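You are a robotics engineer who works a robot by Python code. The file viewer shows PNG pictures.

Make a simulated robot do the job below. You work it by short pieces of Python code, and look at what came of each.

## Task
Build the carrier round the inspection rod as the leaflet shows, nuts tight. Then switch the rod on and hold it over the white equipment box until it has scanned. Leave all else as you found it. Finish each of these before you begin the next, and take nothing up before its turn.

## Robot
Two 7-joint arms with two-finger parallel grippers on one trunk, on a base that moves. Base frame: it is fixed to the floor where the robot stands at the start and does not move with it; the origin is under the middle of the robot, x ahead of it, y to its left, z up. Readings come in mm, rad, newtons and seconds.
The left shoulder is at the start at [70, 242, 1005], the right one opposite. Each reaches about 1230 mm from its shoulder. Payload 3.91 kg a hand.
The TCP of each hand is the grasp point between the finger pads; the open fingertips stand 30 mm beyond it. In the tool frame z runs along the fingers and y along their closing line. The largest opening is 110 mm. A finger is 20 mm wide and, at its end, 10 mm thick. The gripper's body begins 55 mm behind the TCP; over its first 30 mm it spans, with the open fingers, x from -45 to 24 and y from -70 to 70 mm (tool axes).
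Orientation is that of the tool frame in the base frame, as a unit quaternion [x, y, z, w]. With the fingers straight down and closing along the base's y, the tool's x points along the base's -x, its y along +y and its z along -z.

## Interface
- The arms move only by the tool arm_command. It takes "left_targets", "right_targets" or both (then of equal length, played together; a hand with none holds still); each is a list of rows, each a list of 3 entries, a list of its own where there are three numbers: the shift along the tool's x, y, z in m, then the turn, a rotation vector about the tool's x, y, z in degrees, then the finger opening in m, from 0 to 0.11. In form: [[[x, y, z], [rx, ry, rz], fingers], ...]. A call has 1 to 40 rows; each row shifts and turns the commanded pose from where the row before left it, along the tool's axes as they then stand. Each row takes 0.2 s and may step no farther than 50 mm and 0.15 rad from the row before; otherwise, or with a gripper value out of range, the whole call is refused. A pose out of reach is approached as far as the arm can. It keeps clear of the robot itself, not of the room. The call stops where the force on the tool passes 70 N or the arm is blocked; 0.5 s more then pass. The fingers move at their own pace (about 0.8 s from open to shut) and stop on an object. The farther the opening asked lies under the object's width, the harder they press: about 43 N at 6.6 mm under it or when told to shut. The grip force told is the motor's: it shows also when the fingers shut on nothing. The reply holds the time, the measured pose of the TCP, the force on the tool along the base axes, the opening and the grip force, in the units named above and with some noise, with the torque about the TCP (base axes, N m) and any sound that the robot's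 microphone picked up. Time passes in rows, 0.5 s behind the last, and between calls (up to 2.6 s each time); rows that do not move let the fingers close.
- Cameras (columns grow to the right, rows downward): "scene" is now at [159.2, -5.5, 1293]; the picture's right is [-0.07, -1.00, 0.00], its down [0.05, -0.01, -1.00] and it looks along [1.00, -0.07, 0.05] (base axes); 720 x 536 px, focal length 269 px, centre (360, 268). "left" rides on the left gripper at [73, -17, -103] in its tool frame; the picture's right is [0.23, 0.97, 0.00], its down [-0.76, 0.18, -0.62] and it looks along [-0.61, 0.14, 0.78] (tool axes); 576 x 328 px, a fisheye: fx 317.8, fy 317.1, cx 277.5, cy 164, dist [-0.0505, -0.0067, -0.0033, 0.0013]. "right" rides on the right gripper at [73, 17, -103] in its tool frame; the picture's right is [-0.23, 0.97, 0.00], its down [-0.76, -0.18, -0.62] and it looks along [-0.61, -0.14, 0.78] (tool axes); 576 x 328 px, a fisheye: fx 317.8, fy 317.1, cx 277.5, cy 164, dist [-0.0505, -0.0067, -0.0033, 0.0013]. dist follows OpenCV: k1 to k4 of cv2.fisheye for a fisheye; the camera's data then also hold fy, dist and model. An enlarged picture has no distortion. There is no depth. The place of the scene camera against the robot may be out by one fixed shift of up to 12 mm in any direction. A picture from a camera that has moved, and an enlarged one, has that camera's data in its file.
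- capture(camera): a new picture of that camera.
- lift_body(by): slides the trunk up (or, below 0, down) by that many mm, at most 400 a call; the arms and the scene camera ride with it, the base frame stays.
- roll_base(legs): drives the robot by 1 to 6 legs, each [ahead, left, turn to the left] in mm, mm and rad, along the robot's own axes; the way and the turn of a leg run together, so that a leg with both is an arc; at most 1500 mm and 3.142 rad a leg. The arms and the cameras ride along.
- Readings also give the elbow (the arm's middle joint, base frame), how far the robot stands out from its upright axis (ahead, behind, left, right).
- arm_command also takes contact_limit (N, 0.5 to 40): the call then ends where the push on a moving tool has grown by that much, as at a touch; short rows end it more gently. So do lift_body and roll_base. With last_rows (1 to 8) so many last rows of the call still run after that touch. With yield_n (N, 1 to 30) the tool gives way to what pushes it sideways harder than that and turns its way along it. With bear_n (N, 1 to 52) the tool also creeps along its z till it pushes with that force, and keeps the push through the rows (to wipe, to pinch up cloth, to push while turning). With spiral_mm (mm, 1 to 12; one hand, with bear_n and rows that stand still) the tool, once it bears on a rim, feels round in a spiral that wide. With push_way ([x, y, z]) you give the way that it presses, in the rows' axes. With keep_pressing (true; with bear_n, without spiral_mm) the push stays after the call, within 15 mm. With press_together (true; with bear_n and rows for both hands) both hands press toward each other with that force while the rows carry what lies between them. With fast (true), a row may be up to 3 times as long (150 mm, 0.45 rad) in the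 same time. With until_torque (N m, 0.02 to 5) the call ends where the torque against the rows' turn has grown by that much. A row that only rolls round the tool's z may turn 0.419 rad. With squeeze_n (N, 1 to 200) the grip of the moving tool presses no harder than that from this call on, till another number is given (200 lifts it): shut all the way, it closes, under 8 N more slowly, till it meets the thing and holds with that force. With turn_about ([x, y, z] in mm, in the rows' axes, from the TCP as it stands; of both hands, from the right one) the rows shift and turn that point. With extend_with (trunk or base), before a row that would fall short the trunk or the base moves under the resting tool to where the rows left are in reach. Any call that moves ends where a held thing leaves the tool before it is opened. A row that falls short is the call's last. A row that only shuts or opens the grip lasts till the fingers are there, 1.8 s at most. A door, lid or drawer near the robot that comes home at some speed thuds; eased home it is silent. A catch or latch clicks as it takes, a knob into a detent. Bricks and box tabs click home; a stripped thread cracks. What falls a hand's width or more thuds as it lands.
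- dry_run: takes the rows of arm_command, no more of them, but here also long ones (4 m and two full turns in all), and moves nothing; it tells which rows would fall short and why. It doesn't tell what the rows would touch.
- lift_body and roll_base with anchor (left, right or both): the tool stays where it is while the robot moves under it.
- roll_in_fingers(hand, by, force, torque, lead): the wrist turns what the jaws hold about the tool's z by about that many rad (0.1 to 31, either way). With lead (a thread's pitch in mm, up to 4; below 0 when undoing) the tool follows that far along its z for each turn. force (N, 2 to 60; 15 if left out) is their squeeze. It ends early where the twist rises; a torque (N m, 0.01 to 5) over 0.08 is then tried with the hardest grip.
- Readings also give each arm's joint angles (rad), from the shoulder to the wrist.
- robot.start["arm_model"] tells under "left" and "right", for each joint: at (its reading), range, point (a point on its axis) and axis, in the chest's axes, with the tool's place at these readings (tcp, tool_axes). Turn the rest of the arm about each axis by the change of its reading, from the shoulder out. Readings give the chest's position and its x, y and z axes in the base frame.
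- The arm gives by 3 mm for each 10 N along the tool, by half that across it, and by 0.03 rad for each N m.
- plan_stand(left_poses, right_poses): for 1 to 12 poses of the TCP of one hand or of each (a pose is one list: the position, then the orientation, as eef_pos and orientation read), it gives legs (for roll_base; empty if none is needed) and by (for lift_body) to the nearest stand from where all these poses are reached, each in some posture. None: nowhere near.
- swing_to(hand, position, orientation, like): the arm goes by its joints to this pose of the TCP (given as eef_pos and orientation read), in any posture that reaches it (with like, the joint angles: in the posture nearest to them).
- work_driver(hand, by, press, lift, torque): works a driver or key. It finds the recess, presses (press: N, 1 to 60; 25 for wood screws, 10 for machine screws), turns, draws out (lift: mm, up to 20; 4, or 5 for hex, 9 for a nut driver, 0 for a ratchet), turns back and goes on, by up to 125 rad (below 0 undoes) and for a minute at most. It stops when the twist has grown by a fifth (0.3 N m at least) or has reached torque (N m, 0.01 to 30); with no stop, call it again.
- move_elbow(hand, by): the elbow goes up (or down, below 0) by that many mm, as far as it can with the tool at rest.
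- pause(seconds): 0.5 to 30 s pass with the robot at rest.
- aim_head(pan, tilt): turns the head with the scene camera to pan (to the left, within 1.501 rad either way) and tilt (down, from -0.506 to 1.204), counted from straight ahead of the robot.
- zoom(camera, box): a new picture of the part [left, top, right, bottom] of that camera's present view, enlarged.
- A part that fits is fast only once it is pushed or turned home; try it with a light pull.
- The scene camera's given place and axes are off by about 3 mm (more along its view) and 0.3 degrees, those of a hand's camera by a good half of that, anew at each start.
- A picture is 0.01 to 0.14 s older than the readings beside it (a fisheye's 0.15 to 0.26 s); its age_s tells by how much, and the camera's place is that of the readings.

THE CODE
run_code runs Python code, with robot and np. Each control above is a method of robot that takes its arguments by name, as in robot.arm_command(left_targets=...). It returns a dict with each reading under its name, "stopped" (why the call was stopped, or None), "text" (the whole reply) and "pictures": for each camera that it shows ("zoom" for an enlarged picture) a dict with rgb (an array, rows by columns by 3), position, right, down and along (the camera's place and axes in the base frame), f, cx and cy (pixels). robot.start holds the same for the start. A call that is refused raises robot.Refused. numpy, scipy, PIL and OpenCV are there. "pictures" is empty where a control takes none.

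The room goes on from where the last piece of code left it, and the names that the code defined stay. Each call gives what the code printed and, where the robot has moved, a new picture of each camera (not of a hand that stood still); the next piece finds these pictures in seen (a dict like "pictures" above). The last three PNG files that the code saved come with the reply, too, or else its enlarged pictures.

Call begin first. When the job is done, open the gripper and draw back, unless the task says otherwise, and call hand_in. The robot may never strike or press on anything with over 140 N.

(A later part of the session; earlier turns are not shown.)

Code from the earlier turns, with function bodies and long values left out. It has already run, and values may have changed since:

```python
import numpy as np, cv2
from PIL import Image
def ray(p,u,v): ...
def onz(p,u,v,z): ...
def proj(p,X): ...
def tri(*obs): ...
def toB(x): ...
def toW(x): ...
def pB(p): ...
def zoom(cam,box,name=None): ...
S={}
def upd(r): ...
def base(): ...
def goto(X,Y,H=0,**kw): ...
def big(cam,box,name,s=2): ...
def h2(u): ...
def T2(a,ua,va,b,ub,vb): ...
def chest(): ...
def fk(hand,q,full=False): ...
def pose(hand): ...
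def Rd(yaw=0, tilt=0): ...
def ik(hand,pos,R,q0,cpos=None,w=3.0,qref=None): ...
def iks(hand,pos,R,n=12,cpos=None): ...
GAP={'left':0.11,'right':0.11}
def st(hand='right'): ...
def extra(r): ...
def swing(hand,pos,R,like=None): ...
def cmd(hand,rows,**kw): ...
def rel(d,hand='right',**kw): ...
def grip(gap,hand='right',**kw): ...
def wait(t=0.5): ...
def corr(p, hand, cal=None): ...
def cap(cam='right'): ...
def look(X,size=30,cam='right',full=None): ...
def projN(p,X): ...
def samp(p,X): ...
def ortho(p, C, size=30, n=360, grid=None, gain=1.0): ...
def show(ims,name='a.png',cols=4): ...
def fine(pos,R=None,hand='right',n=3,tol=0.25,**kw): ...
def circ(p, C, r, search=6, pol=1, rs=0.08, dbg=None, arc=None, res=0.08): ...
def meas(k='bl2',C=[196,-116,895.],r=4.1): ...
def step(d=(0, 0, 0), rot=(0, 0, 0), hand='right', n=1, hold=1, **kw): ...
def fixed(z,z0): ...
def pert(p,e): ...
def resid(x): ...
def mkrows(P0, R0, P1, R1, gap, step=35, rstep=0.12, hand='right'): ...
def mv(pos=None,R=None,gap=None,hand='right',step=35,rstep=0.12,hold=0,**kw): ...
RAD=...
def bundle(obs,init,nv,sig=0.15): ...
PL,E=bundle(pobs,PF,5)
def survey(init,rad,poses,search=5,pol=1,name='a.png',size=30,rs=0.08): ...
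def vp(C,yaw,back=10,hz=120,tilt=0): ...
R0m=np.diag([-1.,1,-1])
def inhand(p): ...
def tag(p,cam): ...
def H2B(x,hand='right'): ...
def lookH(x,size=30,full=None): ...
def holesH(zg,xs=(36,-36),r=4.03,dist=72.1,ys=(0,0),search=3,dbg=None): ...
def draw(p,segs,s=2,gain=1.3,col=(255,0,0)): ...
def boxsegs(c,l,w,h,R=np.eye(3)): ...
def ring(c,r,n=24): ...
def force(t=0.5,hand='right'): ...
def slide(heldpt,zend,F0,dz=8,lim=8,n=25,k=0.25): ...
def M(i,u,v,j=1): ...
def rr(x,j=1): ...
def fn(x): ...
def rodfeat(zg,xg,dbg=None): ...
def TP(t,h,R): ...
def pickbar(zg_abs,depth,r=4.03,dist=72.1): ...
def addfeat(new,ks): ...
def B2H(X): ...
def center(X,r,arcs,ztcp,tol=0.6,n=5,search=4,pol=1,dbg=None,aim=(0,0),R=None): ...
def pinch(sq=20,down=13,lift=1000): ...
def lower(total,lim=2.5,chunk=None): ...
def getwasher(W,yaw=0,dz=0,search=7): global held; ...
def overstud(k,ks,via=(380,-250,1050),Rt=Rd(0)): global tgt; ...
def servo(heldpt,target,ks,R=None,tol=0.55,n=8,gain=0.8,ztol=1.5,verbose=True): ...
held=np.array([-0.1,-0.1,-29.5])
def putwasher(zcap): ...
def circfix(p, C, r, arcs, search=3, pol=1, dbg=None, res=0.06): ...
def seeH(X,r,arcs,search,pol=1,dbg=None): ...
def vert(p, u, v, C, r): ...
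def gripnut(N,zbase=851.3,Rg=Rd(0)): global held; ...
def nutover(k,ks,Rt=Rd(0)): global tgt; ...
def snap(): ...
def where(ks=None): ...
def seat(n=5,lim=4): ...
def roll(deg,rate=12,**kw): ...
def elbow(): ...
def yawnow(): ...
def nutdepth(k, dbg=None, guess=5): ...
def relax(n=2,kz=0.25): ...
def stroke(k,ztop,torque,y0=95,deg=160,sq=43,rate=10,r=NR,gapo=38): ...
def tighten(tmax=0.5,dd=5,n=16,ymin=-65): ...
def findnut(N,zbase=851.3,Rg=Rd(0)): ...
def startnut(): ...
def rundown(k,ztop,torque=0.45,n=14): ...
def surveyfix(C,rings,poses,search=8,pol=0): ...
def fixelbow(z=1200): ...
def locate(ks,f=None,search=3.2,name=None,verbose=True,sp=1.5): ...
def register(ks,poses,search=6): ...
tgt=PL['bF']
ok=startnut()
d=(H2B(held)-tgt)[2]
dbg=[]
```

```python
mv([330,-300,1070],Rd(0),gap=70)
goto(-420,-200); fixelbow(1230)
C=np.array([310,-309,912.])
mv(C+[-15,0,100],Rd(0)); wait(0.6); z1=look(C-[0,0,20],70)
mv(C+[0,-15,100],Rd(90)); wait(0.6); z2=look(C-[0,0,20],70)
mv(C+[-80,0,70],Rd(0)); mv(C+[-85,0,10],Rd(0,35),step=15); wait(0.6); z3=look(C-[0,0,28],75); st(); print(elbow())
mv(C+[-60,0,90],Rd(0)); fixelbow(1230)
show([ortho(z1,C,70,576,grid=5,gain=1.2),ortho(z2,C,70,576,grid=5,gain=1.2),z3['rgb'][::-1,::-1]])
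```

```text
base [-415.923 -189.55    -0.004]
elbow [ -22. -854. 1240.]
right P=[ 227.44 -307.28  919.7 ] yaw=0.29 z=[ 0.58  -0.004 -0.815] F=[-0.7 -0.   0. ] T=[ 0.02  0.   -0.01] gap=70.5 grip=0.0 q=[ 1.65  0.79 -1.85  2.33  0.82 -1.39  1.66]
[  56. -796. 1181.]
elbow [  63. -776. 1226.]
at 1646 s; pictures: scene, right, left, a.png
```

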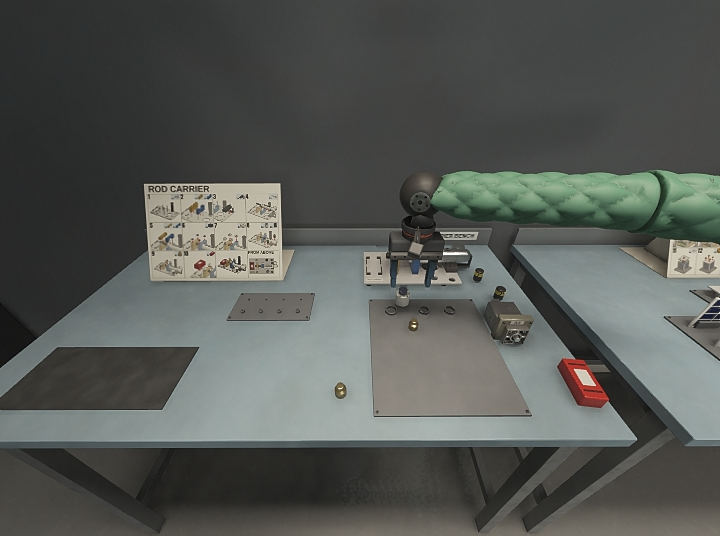

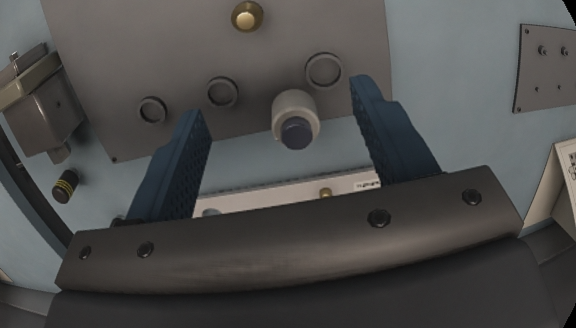

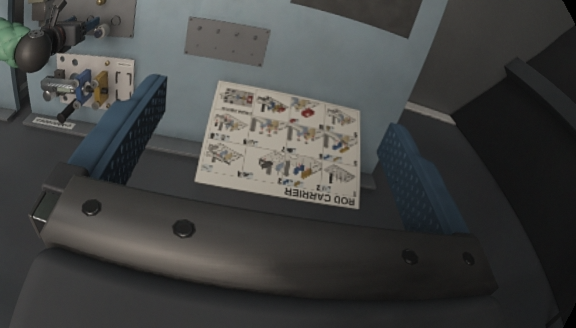

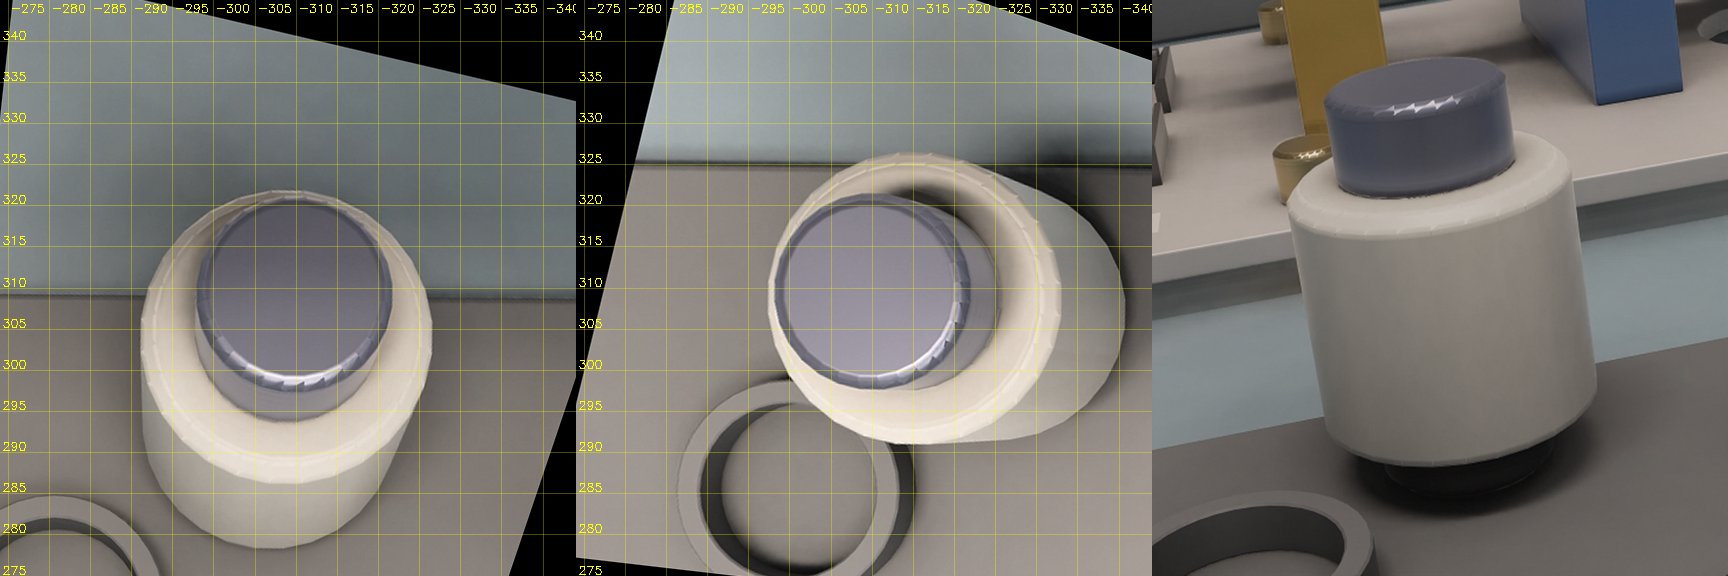

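```python
dbg=[]; WR=[(11.0,[(-100,100)]),(12.0,[(110,250)])]
X1,q=circfix(z1,np.array([310,-309.8,912.]),[(10.9,[(0,357)])],None,2,0,dbg); X2,q=circfix(z2,np.array([309.6,-309.8,912.]),[(10.9,[(0,357)])],None,2,0,dbg)
def m3(x,y): return (575-(x-1152),575-y)
ob=[('n',0,z1,projN(z1,X1)),('n',1,z2,projN(z2,X2)),('n',2,z3,np.array(m3(1414,81),float))]
out,E=bundle(ob,{'n':np.array([310,-309.8,912.])},3); U=out['n']; print(X1,X2,U)
q3=pert(z3,E[2]); print('boss bottom',vert(q3,*m3(1425,196),U,12),'body bottom',vert(q3,*m3(1465,463),U,18.5),'spigot bottom',vert(q3,*m3(1475,497),U,11.5))
mv(U+[0,0,60],Rd(0),gap=54); mv(U+[0,0,35],Rd(0),step=10)
WR=[(10.9,[(0,357)])]
U,h=center(U,WR,None,U[2]+1,pol=0,dbg=dbg,R=Rd(0),tol=0.7,n=6,search=3); st(); show(dbg[:2]+dbg[-2:])
```

```text
rms 0.013338324056533346
[ 309.98 -310.48  912.  ] [ 309.97 -309.01  912.  ] [ 309.916 -309.436  912.154]
boss bottom 900.2822360806409 body bottom 866.1712262333648 spigot bottom 857.2569145504938
  seen [ -0.    -1.45 -37.76] 0.83
  seen [ 0.33 -0.5  -1.15] 0.96
right P=[ 309.14 -308.11  913.3 ] yaw=0.16 z=[ 0.001 -0.004 -1.   ] F=[-0.7  0.9 -0.1] T=[-0.01  0.01  0.02] gap=54.5 grip=0.0 q=[ 1.66  0.7  -1.77  1.91  1.58 -1.42  1.19]
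at 1652 s; pictures: scene, right, a.png
```

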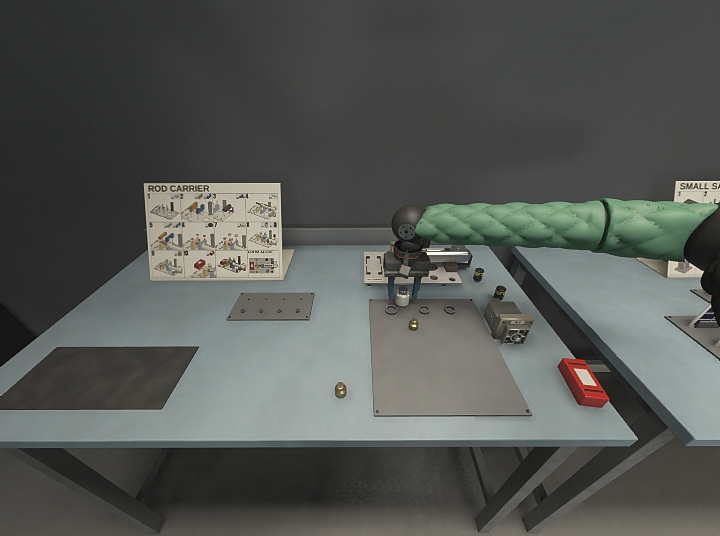

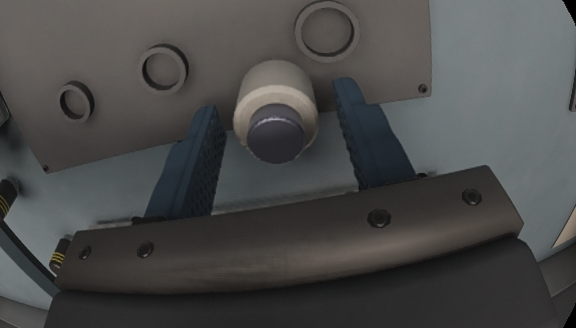

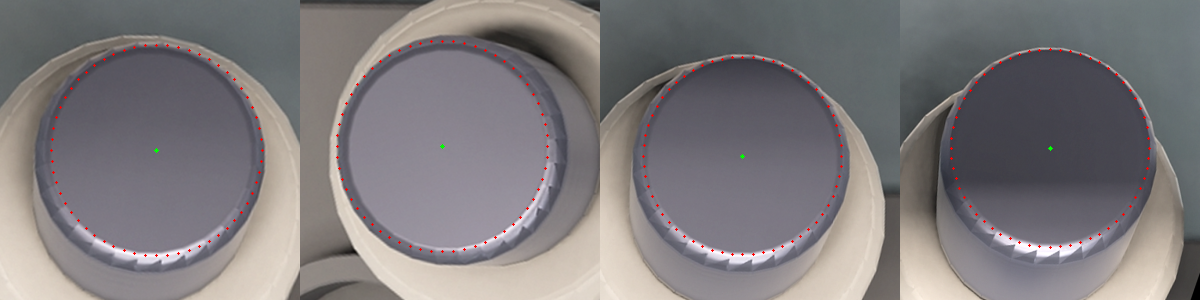

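```python
WR=[(10.5,[(0,357)])]
grip(0,squeeze_n=30); wait(0.5); st(); zt=911.6-pose('right')[0][2]
step((0,0,6),n=3); mv([None,None,1010],step=25); wait(0.5)
h=np.array([0,0,zt]); dbg=[]; z=lookH(h,45); hw,q=circfix(z,h,WR,None,3,0,dbg); print(hw,q)
held=np.array([hw[0],hw[1],zt-56]); tgt=PL['hW']; Rt=Rd(0)
mv(TP(tgt+[0,0,90],held,Rt),Rt); mv(TP(tgt+[0,0,30],held,Rt),Rt,step=15,contact_limit=5); wait(0.5)
KS=['hLF','nbF','restF']
locate(KS,name='c.png')
zs=look(tgt,60,'scene'); show([draw(lookH([0,0,-25],70),ring(held+[0,0,10],19)+ring(held+[0,0,56],10.5)+ring(held+[0,0,43],19),s=1),zs['rgb']])
```

```text
right P=[ 309.4 -308.7  913. ] yaw=0.25 z=[-0.001  0.004 -1.   ] F=[0.4 0.5 1.8] T=[-0.01 -0.01 -0.02] gap=36.6 grip=27.0 q=[ 1.66  0.7  -1.76  1.91  1.58 -1.42  1.19]
[-0.01 -1.21 -1.4 ] 0.6152893625608551
hLF [0.88 0.46] 10.64 0.04 
nbF [1.03 0.76] 12.4 0.626 
restF [0.11 1.95] 3.56 0.209 DROP
e [-0.74 -0.61 -0.32  0.04  0.03 -0.39] n 2
at 1661 s; pictures: scene, right, c.png, a.png
```

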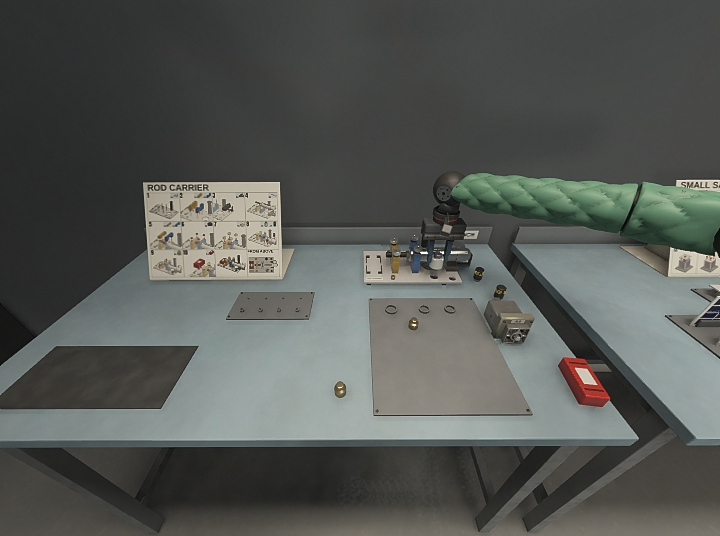

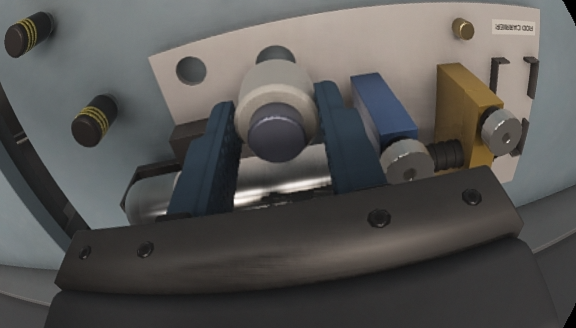

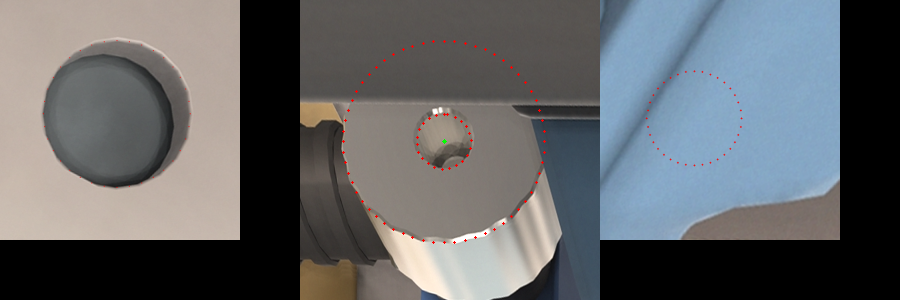

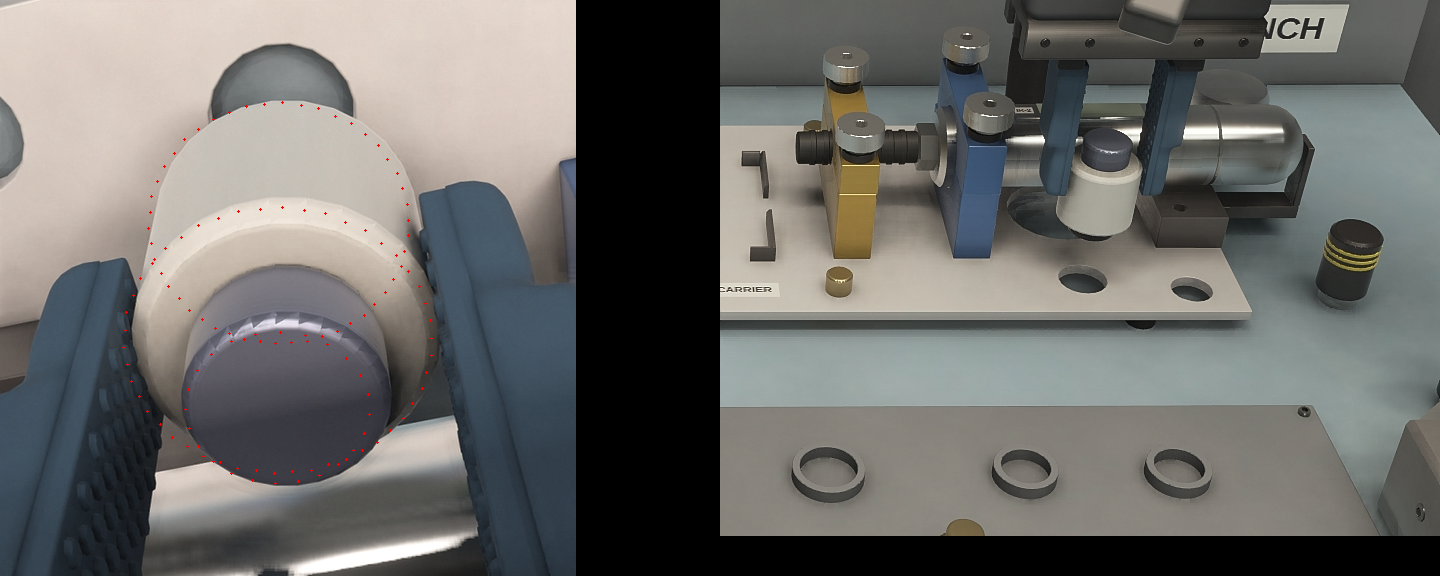

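```python
held=np.array([0.1,-0.2,-57.4]); KS=['hLF','brF','nyF']
mv(TP(tgt+[0,0,8],held,Rt),Rt,step=8,contact_limit=4); wait(0.5); locate(KS,name='c.png')
ok=servo(held,tgt+[0,0,2],KS,Rt,tol=0.5,n=10); st()
F0=(force(1.0)+force(1.0))/2
if ok:
    lower(7.5,3); where()
zs=look(tgt,60,'scene'); Image.fromarray(zs['rgb']).save('a.png')
```

```text
hLF [1.72 0.55] 10.66 0.045 
brF [1.42 0.44] 5.79 0.048 
nyF [2.68 1.93] 12.4 0.801 
e [-1.43 -0.76 -0.78 -0.07  0.14 -0.43] n 3
err [ 1.63 -0.17 -6.39] rot [-0.04 -0.01 -0.26] e [-1.36 -0.82 -0.76] n 3
err [ 0.57  0.47 -0.53] rot [-0.1  -0.1  -0.27] e [-0.08 -0.3  -0.73] n 3
err [ 0.67  0.03 -1.05] rot [-0.09 -0.12 -0.26] e [0. 0. 0.] n 0
bad fix
right P=[ 421.84 -425.87  925.8 ] yaw=0.41 z=[ 0.  0. -1.] F=[ 0.3 -0.4 -0.8] T=[0.03 0.02 0.01] gap=36.6 grip=27.1 q=[ 1.66  0.76 -1.75  1.64  1.62 -1.44  0.87]
at 1668 s; pictures: scene, right, c.png, a.png
```

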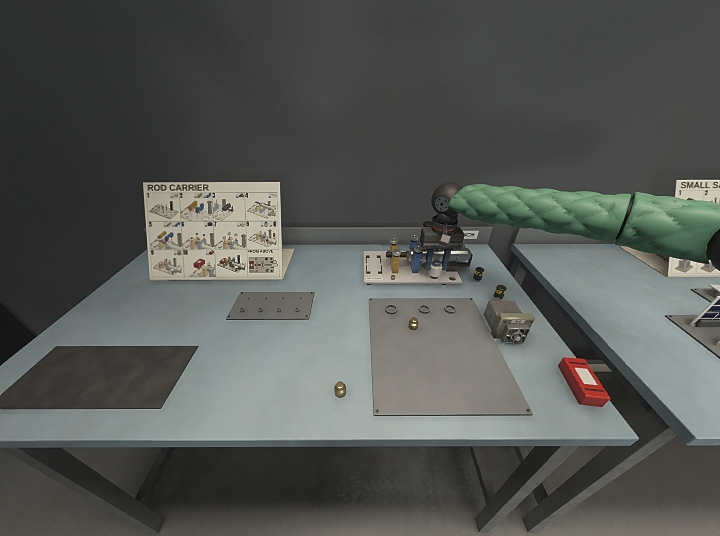

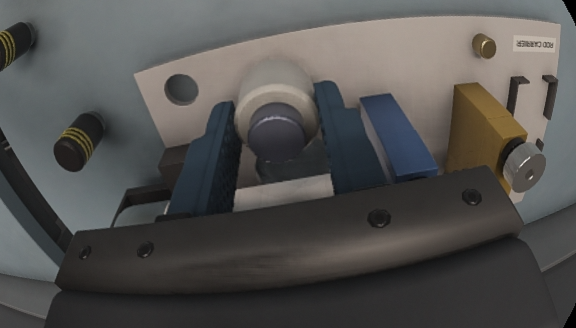

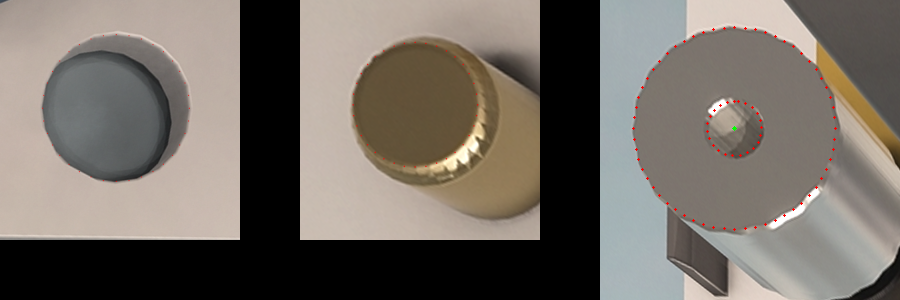

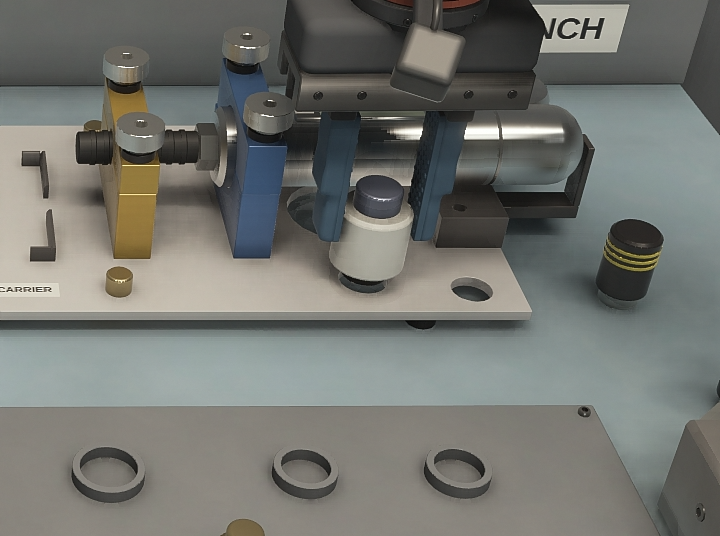

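```python
RAD['brF']=RAD['brB']=5.72; KS=['hLF','brF']
ok=servo(held,tgt+[0,0,2],KS,Rt,tol=0.5,n=10); st()
if ok:
    lower(7.5,3); where()
zs=look(tgt,60,'scene'); Image.fromarray(zs['rgb']).save('a.png')
```

```text
err [-0.21 -0.08 -0.2 ] rot [-0.08 -0.13 -0.19] e [ 0.89  0.12 -0.75] n 2
right P=[ 421.84 -425.87  925.7 ] yaw=0.41 z=[ 0.  0. -1.] F=[-0.5  0.3 -0.5] T=[-0.02  0.01  0.  ] gap=36.6 grip=26.6 q=[ 1.66  0.76 -1.75  1.64  1.62 -1.44  0.87]
  low [ 422.65 -427.99  862.6 ] True [ 0.1 -0.  -0.3]
  nut-stud [-0.23 -0.8  -2.62] F [ 0.9 -1.2 -0.7] n 2
at 1670 s; pictures: scene, right, a.png
```

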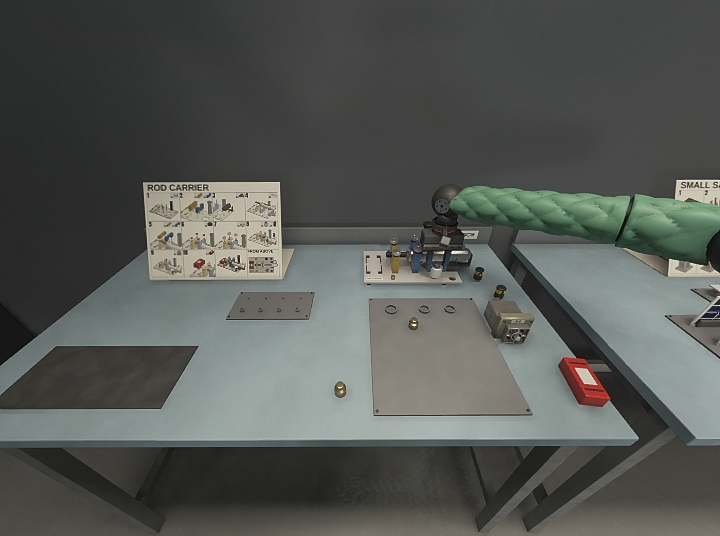

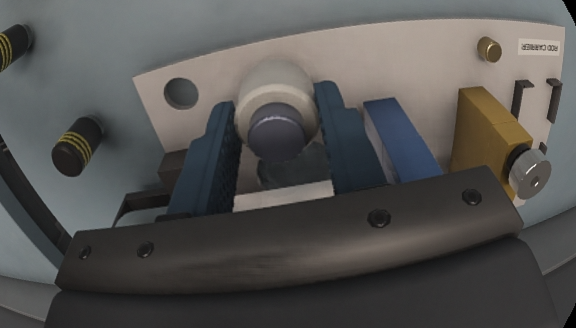

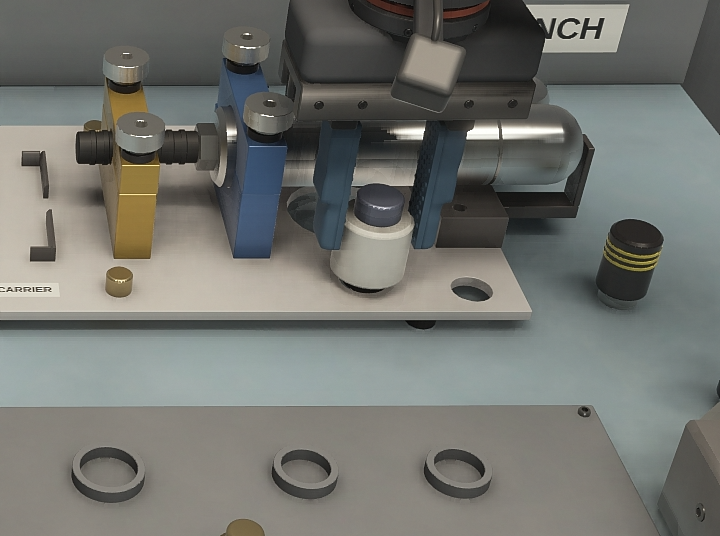

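```python
print(slide(held,856,F0,dz=5,lim=6,n=8)); where()
r=cmd('right',[[[0,0,0],[0,0,0],GAP['right']]]*8,bear_n=12); where()
zs=look(tgt,60,'scene'); Image.fromarray(zs['rgb']).save('a.png')
```

```text
z 862.6 [ 422.6 -427.8] F [-0.7  0.1 -0.3]
  z 860.6 [ 423.3 -424.9] F [-1.3 -1.2  0.2]
  z 853.7 [ 422.9 -425.9] F [ 1.7 -0.3  3.8]
True
  nut-stud [  0.44   0.01 -11.65] F [ 1.7 -1.   3. ] n 0
  nut-stud [  0.38   0.04 -11.65] F [ 1.1 -3.4 11.1] n 0
at 1678 s; pictures: scene, right, a.png
```

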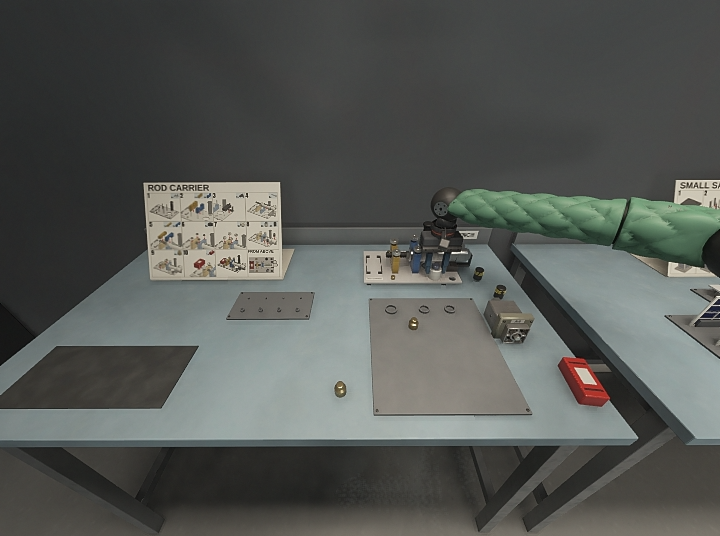

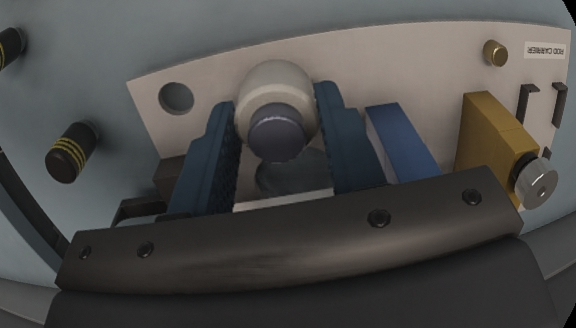

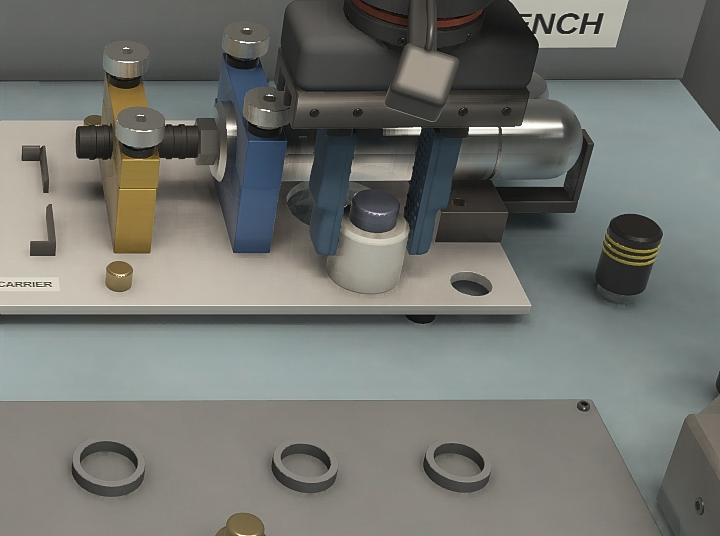

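```python
def pull(mm=5,lim=None):
    for i in range(int(mm)):
        step((0,0,1),hold=0); F=force(); print('   ',H2B(held).round(1),F.round(1))
        if F[2]<-4: return True
    return False
print(pull(8))
zs=look(tgt,60,'scene'); Image.fromarray(zs['rgb']).save('a.png')
```

```text
[ 422.9 -425.9  853.7] [-3.  -1.5  9.5]
    [ 422.9 -425.9  853.7] [-2.3 -1.7  6.2]
    [ 422.9 -425.9  853.7] [-1.2 -0.1  4.6]
    [ 422.9 -426.   853.7] [1.7 1.5 2.8]
    [ 422.9 -425.9  853.7] [-0.1 -0.1  3.3]
    [ 422.9 -425.9  853.7] [ 0.6 -1.5 -1.9]
    [ 422.9 -425.9  853.7] [-0.2  0.4 -4.6]
True
at 1685 s; pictures: scene, a.png
```

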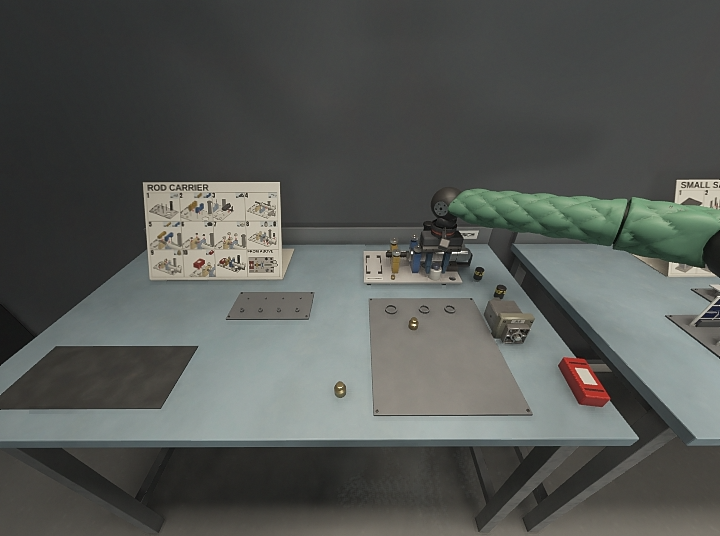

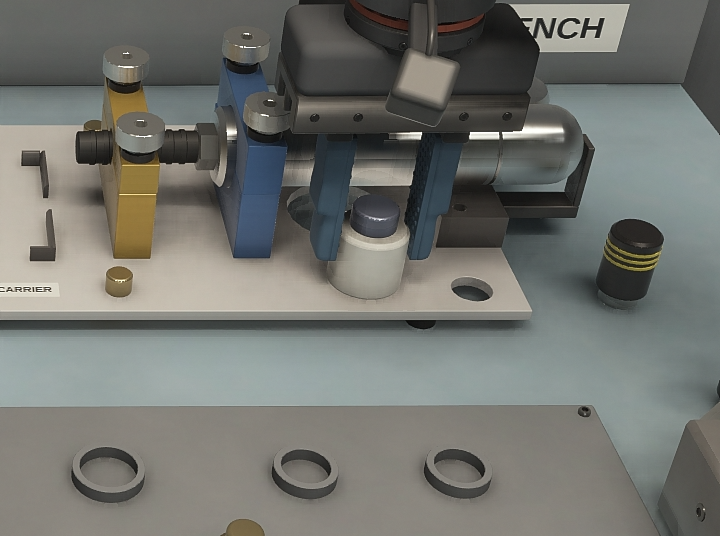

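```python
print([ (k,S[k]) for k in S if not k.startswith(('left','right','chest','text','stopped in'))])
def upd(r):
    if 'left_eef_pos' in r or 'right_eef_pos' in r or 'robot x, y, heading' in r:
        S.update({k:v for k,v in r.items() if k!='pictures'})
    for l in r['text'].split('\n'):
        if any(w in l.lower() for w in ('sound','click','heard','thud','crack','beep')): print('  SOUND:',l)
    return r
step((0,0,-1.5)); grip(52); mv([None,None,1020],step=15)
C=np.array([418,-560,897.])
mv(C+[-15,0,110],Rd(0),gap=70); wait(0.6); z1=look(C-[0,0,20],60); f1=cap()
mv(C+[0,-15,110],Rd(90)); wait(0.6); z2=look(C-[0,0,20],60); f2=cap()
mv(C+[0,-90,80],Rd(90)); mv(C+[0,-85,15],Rd(90,35),step=15); wait(0.6); z3=look(C-[0,0,22],65); st(); print(elbow())
mv(C+[0,-60,110],Rd(90)); fixelbow(1230)
show([ortho(z1,C,60,576,grid=5,gain=1.5),ortho(z2,C,60,576,grid=5,gain=1.5),np.clip(z3['rgb'][::-1,::-1]*1.4,0,255).astype(np.uint8)])
show([ortho(f1,[330,-580,897],140,500,grid=10,gain=1.5),ortho(f2,[330,-580,897],140,500,grid=10,gain=1.5)],'b.png')
```

```text
[('stopped', None), ('time', 1684.6), ('trunk travel left (down, up)', [-595.0, 345.0]), ('robot x, y, heading', [1550.8, -2248.5, -1.311]), ('stands out', [902.0, 270.0, 670.0, 678.0]), ('head pan, tilt', [-0.002, 0.602]), ('fingers rolled', 18.326), ('strokes', 7), ('heard', 'snap')]
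right P=[ 418.41 -645.26  910.5 ] yaw=90.35 z=[-0.001  0.571 -0.821] F=[ 0.1  0.3 -0.9] T=[-0.04  0.   -0.03] gap=69.9 grip=0.0 q=[ 1.44  1.08 -1.54  1.45  2.11 -1.29 -1.32]
[ -69. -895. 1119.]
elbow [ -23. -862. 1197.]
at 1700 s; pictures: scene, right, a.png, b.png
```

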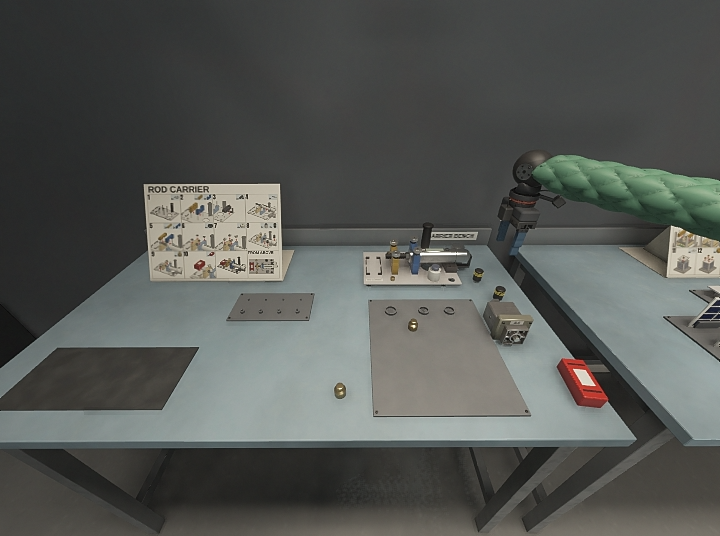

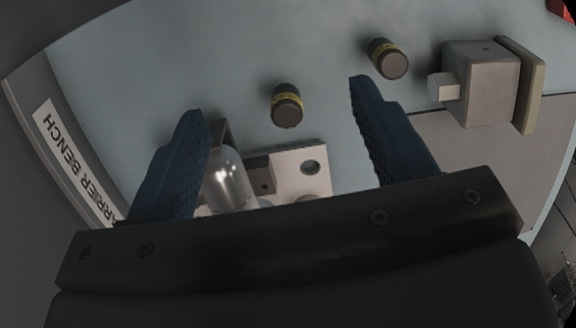

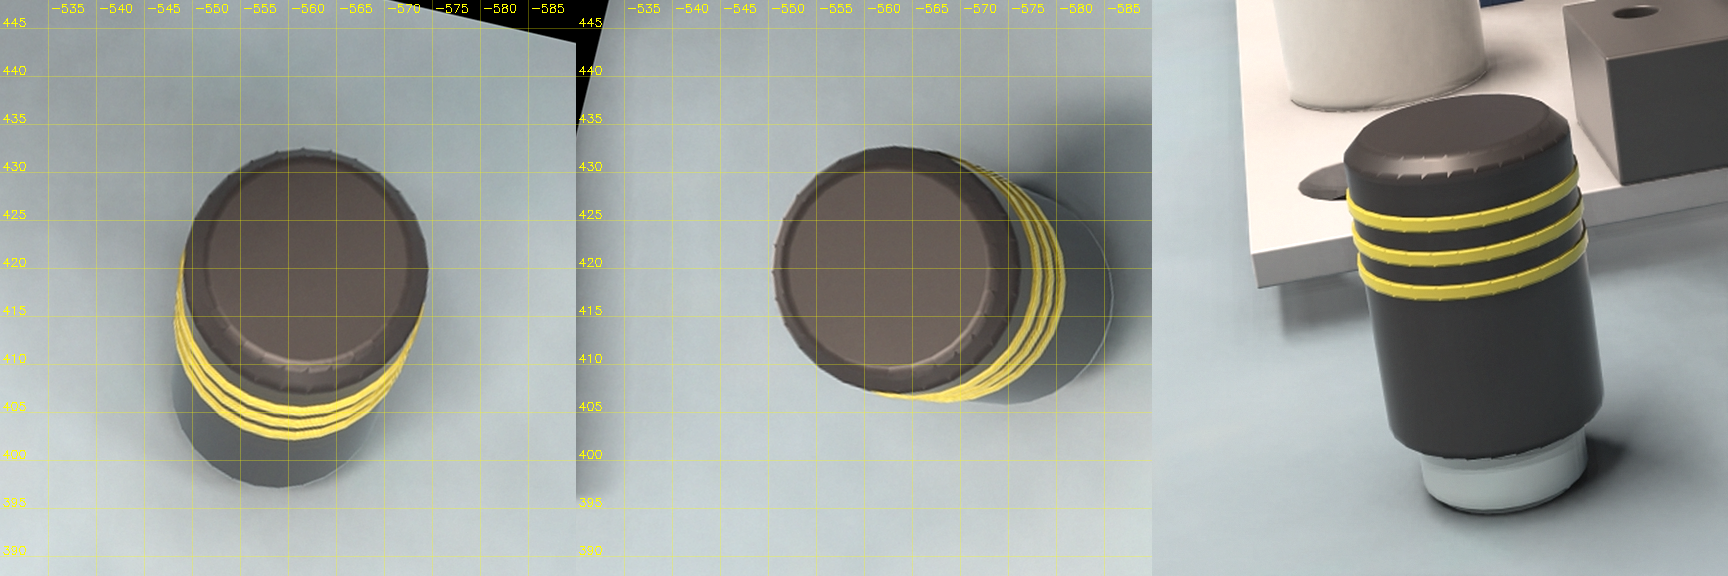

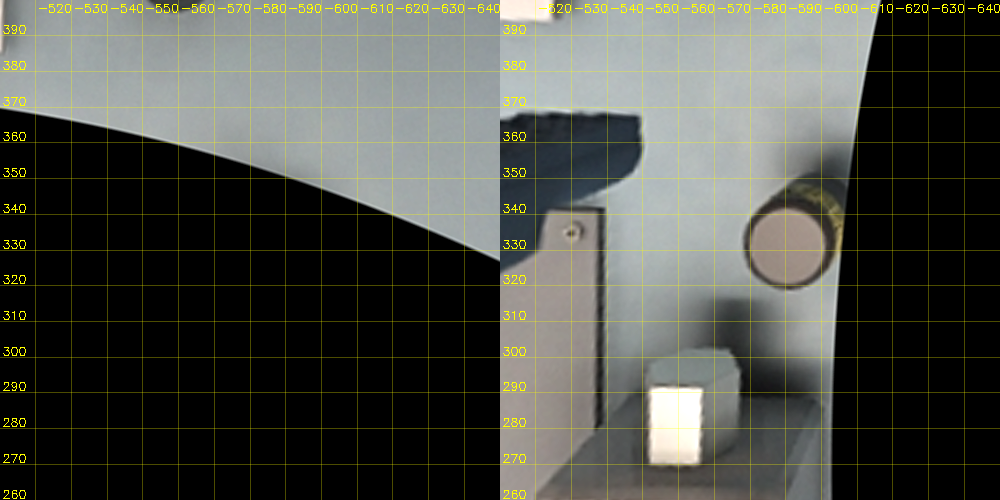

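```python
dbg=[]; LR=[(10.55,[(0,357)])]
X1,q=circfix(z1,np.array([421,-561.5,897.]),LR,None,1.5,0,dbg); X2,q=circfix(z2,np.array([420,-562.3,897.]),LR,None,1.5,0,dbg)
ob=[('n',0,z1,projN(z1,X1)),('n',1,z2,projN(z2,X2)),('n',2,z3,np.array(m3(1452,126),float))]
out,E=bundle(ob,{'n':np.array([420.5,-561.5,897.])},3); U=out['n']; print(X1,X2,U)
q3=pert(z3,E[2]); print('body bottom',vert(q3,*m3(1500,456),U,12.3),'spigot bottom',vert(q3,*m3(1510,512),U,9.6))
LH=46.0
def seelamp(h,search,dbg):
    # far outline of the top chamfer (r 13, 2.3 lower) is the clearest edge
    hh=np.array(h,float)-[0,0,2.3]; X,q=circfix(lookH(h,45),hh,12.95,[(-70,70)],search,1,dbg); return X+[0,0,2.3],q
Rg=Rd(90); U[2]=897.3
mv(U+[0,0,80],Rg,gap=42); mv(U+[0,0,45],Rg,step=12); wait(0.5)
h=B2H(U); print(seelamp(h,3,dbg), circfix(lookH(h,45),h,LR,None,3,0,dbg)); show(dbg)
```

```text
rms 0.015631180266900073
[ 421.08 -562.23  897.  ] [ 419.93 -562.61  897.  ] [ 421.251 -562.194  895.056]
body bottom 859.0336586496568 spigot bottom 850.3013383575858
(array([ -1.633,  -0.475, -42.6  ]), np.float64(1.298099912901498)) (array([ -1.063,  -0.655, -42.6  ]), np.float64(0.816901604625213))
at 1702 s; pictures: scene, right, a.png
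```

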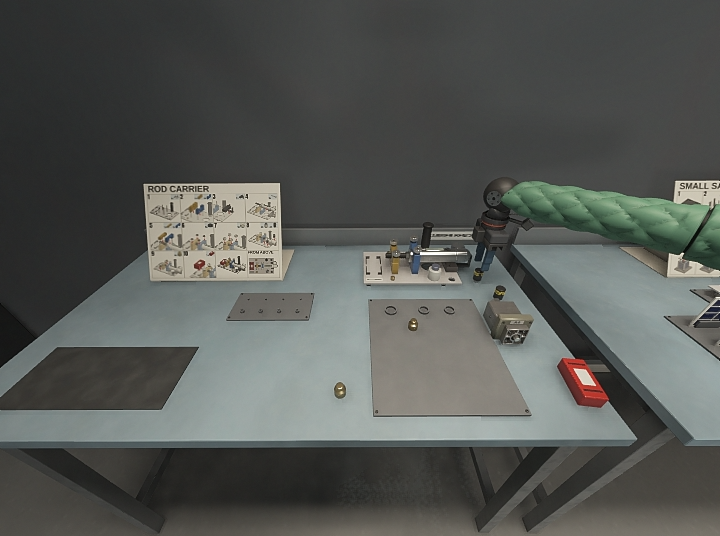

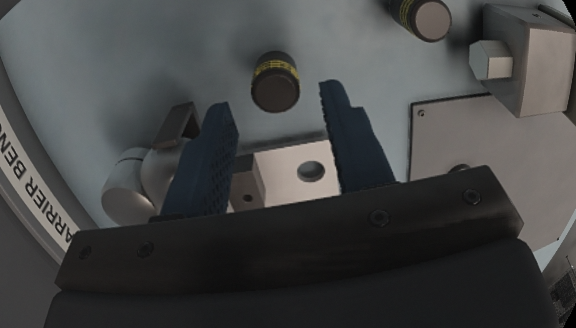

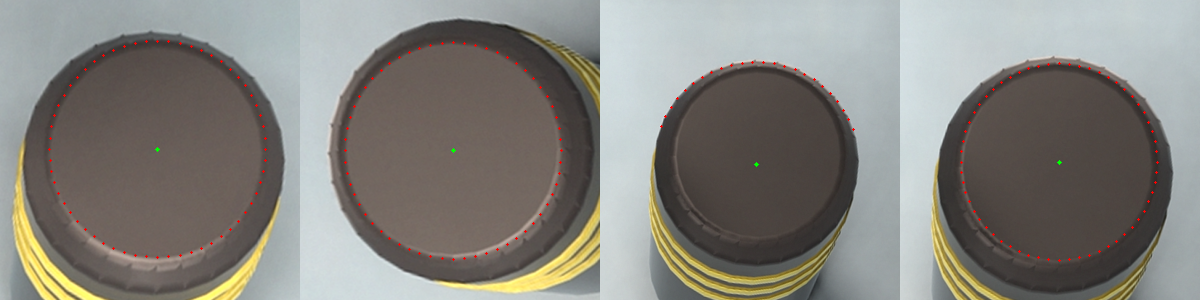

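```python
LH=44.7; LT=896.0
def seelamp(h,search,dbg,arcs=[(-70,70)]):
    hh=np.array(h,float)-[0,0,2.7]; X,q=circfix(lookH(h,45),hh,12.95,arcs,search,1,dbg); return X+[0,0,2.7],q
def griplamp(U,Rg,depth):
    global held
    U=np.array([U[0],U[1],LT]); dbg=[]; zt=LT+30-depth
    for i in range(6):
        wait(0.5); h,q=seelamp(B2H(U),5 if i==0 else 3,dbg); U[:2]=H2B(h)[:2]; P,R=pose('right'); print('  seen',h.round(2),round(q,2))
        d=R@R0m@np.array([h[0],h[1],0]); d[2]=zt-P[2]
        if np.hypot(*d[:2])<0.8 and abs(d[2])<1.6: break
        r=step(d*[0.85,0.85,1],n=int(np.linalg.norm(d)//6+1),contact_limit=3)
        if r['stopped']: show(dbg); return False
    grip(0,squeeze_n=35); wait(0.5); st(); z=(h[2]+LT-pose('right')[0][2])/2
    h2,q=seelamp([0,0,z],2.5,dbg,[(-55,25)]); print('held',h2,q)
    step((0,0,6),n=3); mv([None,None,1000],step=25); wait(0.5)
    h3,q=seelamp([0,0,z],2.5,dbg,[(-55,25)]); print('held',h3,q)
    held=np.array([h2[0],-0.15,z-LH]); show(dbg[-3:],'b.png'); return 23<S['right_finger_gap']<28
if griplamp(U,Rg,20):
    tgt=PL['hLF']; Rt=Rd(90)
    mv(TP(tgt+[0,0,90],held,Rt),Rt); mv(TP(tgt+[0,0,45],held,Rt),Rt,step=15,contact_limit=5); wait(0.5)
    locate(['hLF','restF','nbF','nyF','brF'],name='c.png')
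    zs=look(tgt,60,'scene'); Image.fromarray(zs['rgb']).save('a.png')
```

```text
seen [ -0.58  -0.56 -44.  ] 1.3
  seen [  0.1   -0.64 -11.4 ] 1.23
right P=[ 420.96 -562.57  907.8 ] yaw=90.06 z=[-0.006 -0.003 -1.   ] F=[0.6 1.7 1.8] T=[ 0.04 -0.01 -0.02] gap=24.4 grip=33.5 q=[ 1.61  0.92 -1.72  1.61  1.59 -1.45 -0.89]
held [  0.81   -0.33  -11.598] 1.4252892097811967
held [  1.17    0.54  -11.598] 1.3241594946369246
hLF [2.41 0.2 ] 10.65 0.053 
restF [ 2.62 -2.16] 3.79 0.136 DROP
nbF out of view
nyF out of view
brF out of view
e [-2.35 -0.17 -0.07 -0.01  0.11  0.01] n 1
at 1714 s; pictures: scene, right, b.png, c.png, a.png
```

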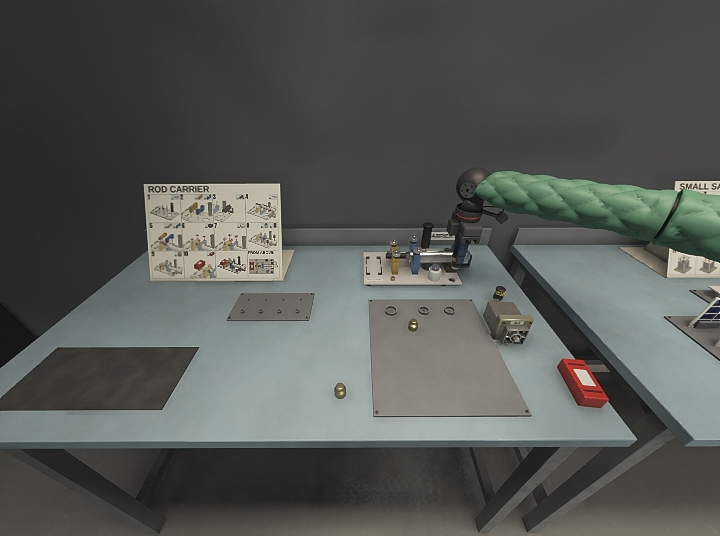

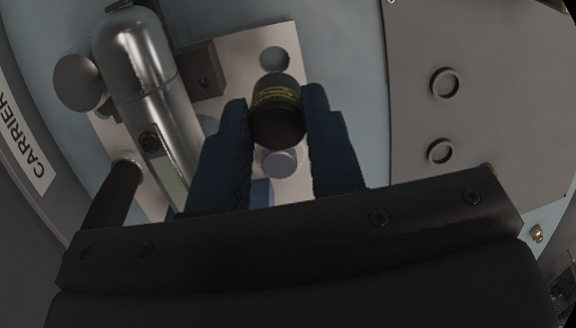

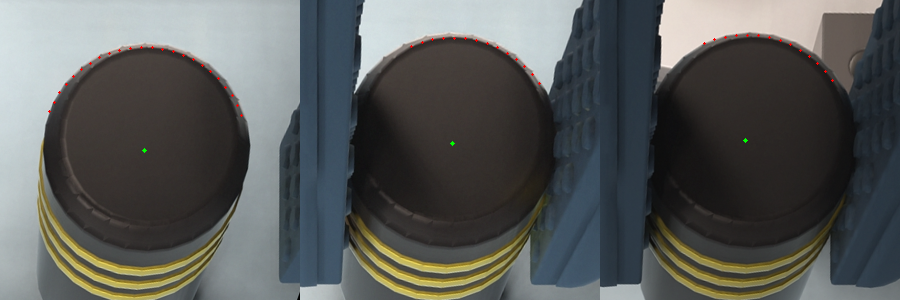

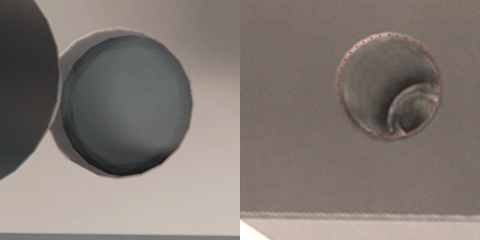

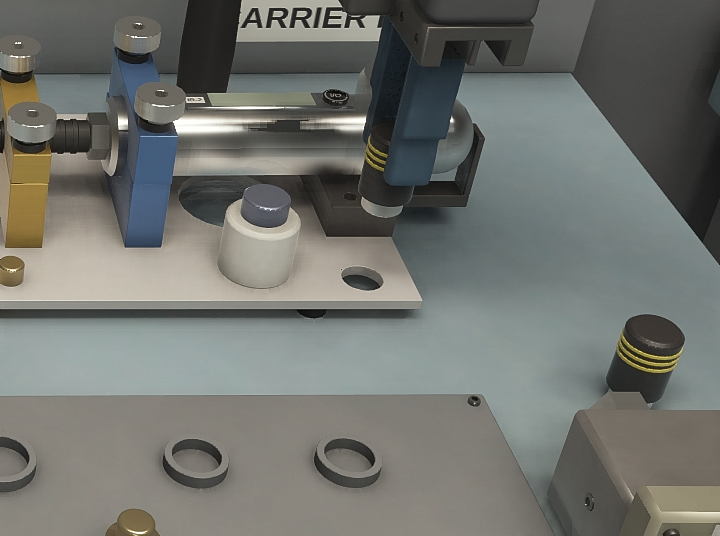

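```python
def shiftPL(e):
    for k in PL: PL[k]=PL[k]-[e[0],e[1],0]
P,R,e=locate(['hLF']); shiftPL(e*0.7)
dbg=addfeat({'btn':(PL['btn'],6.85,1),'restF':(PL['restF'],3.85,1)},['hLF']); show(dbg,'c.png')
tgt=PL['hLF']; KS=['btn','restF']; held[0]=1.0
ok=servo(held,tgt+[0,0,2],KS,Rt,tol=0.5,n=10); st()
F0=(force(1.0)+force(1.0))/2
if ok:
    lower(7.5,3); where()
zs=look(tgt,60,'scene'); Image.fromarray(zs['rgb']).save('a.png')
```

```text
hLF [2.41 0.2 ] 10.65 0.054 
e [-2.36 -0.17 -0.07 -0.01  0.11  0.01] n 1
btn [ 489.913 -475.106  931.5  ] 6.95 0.058
restF [ 460.494 -484.555  886.8  ] 3.91 0.052
err [  1.7    0.19 -45.  ] rot [ 0.21 -0.3  -0.04] e [-0.76  0.09 -0.13] n 1
err [  2.55   1.48 -10.33] rot [ 0.2  -0.24 -0.01] e [0. 0. 0.] n 0
bad fix
right P=[ 411.86 -483.15  933.9 ] yaw=89.95 z=[-0.003 -0.004 -1.   ] F=[-0.4  0.3 -0.8] T=[ 0.04 -0.02  0.02] gap=24.4 grip=34.6 q=[ 1.63  0.85 -1.7   1.67  1.6  -1.48 -0.76]
at 1720 s; pictures: scene, right, c.png, a.png
```

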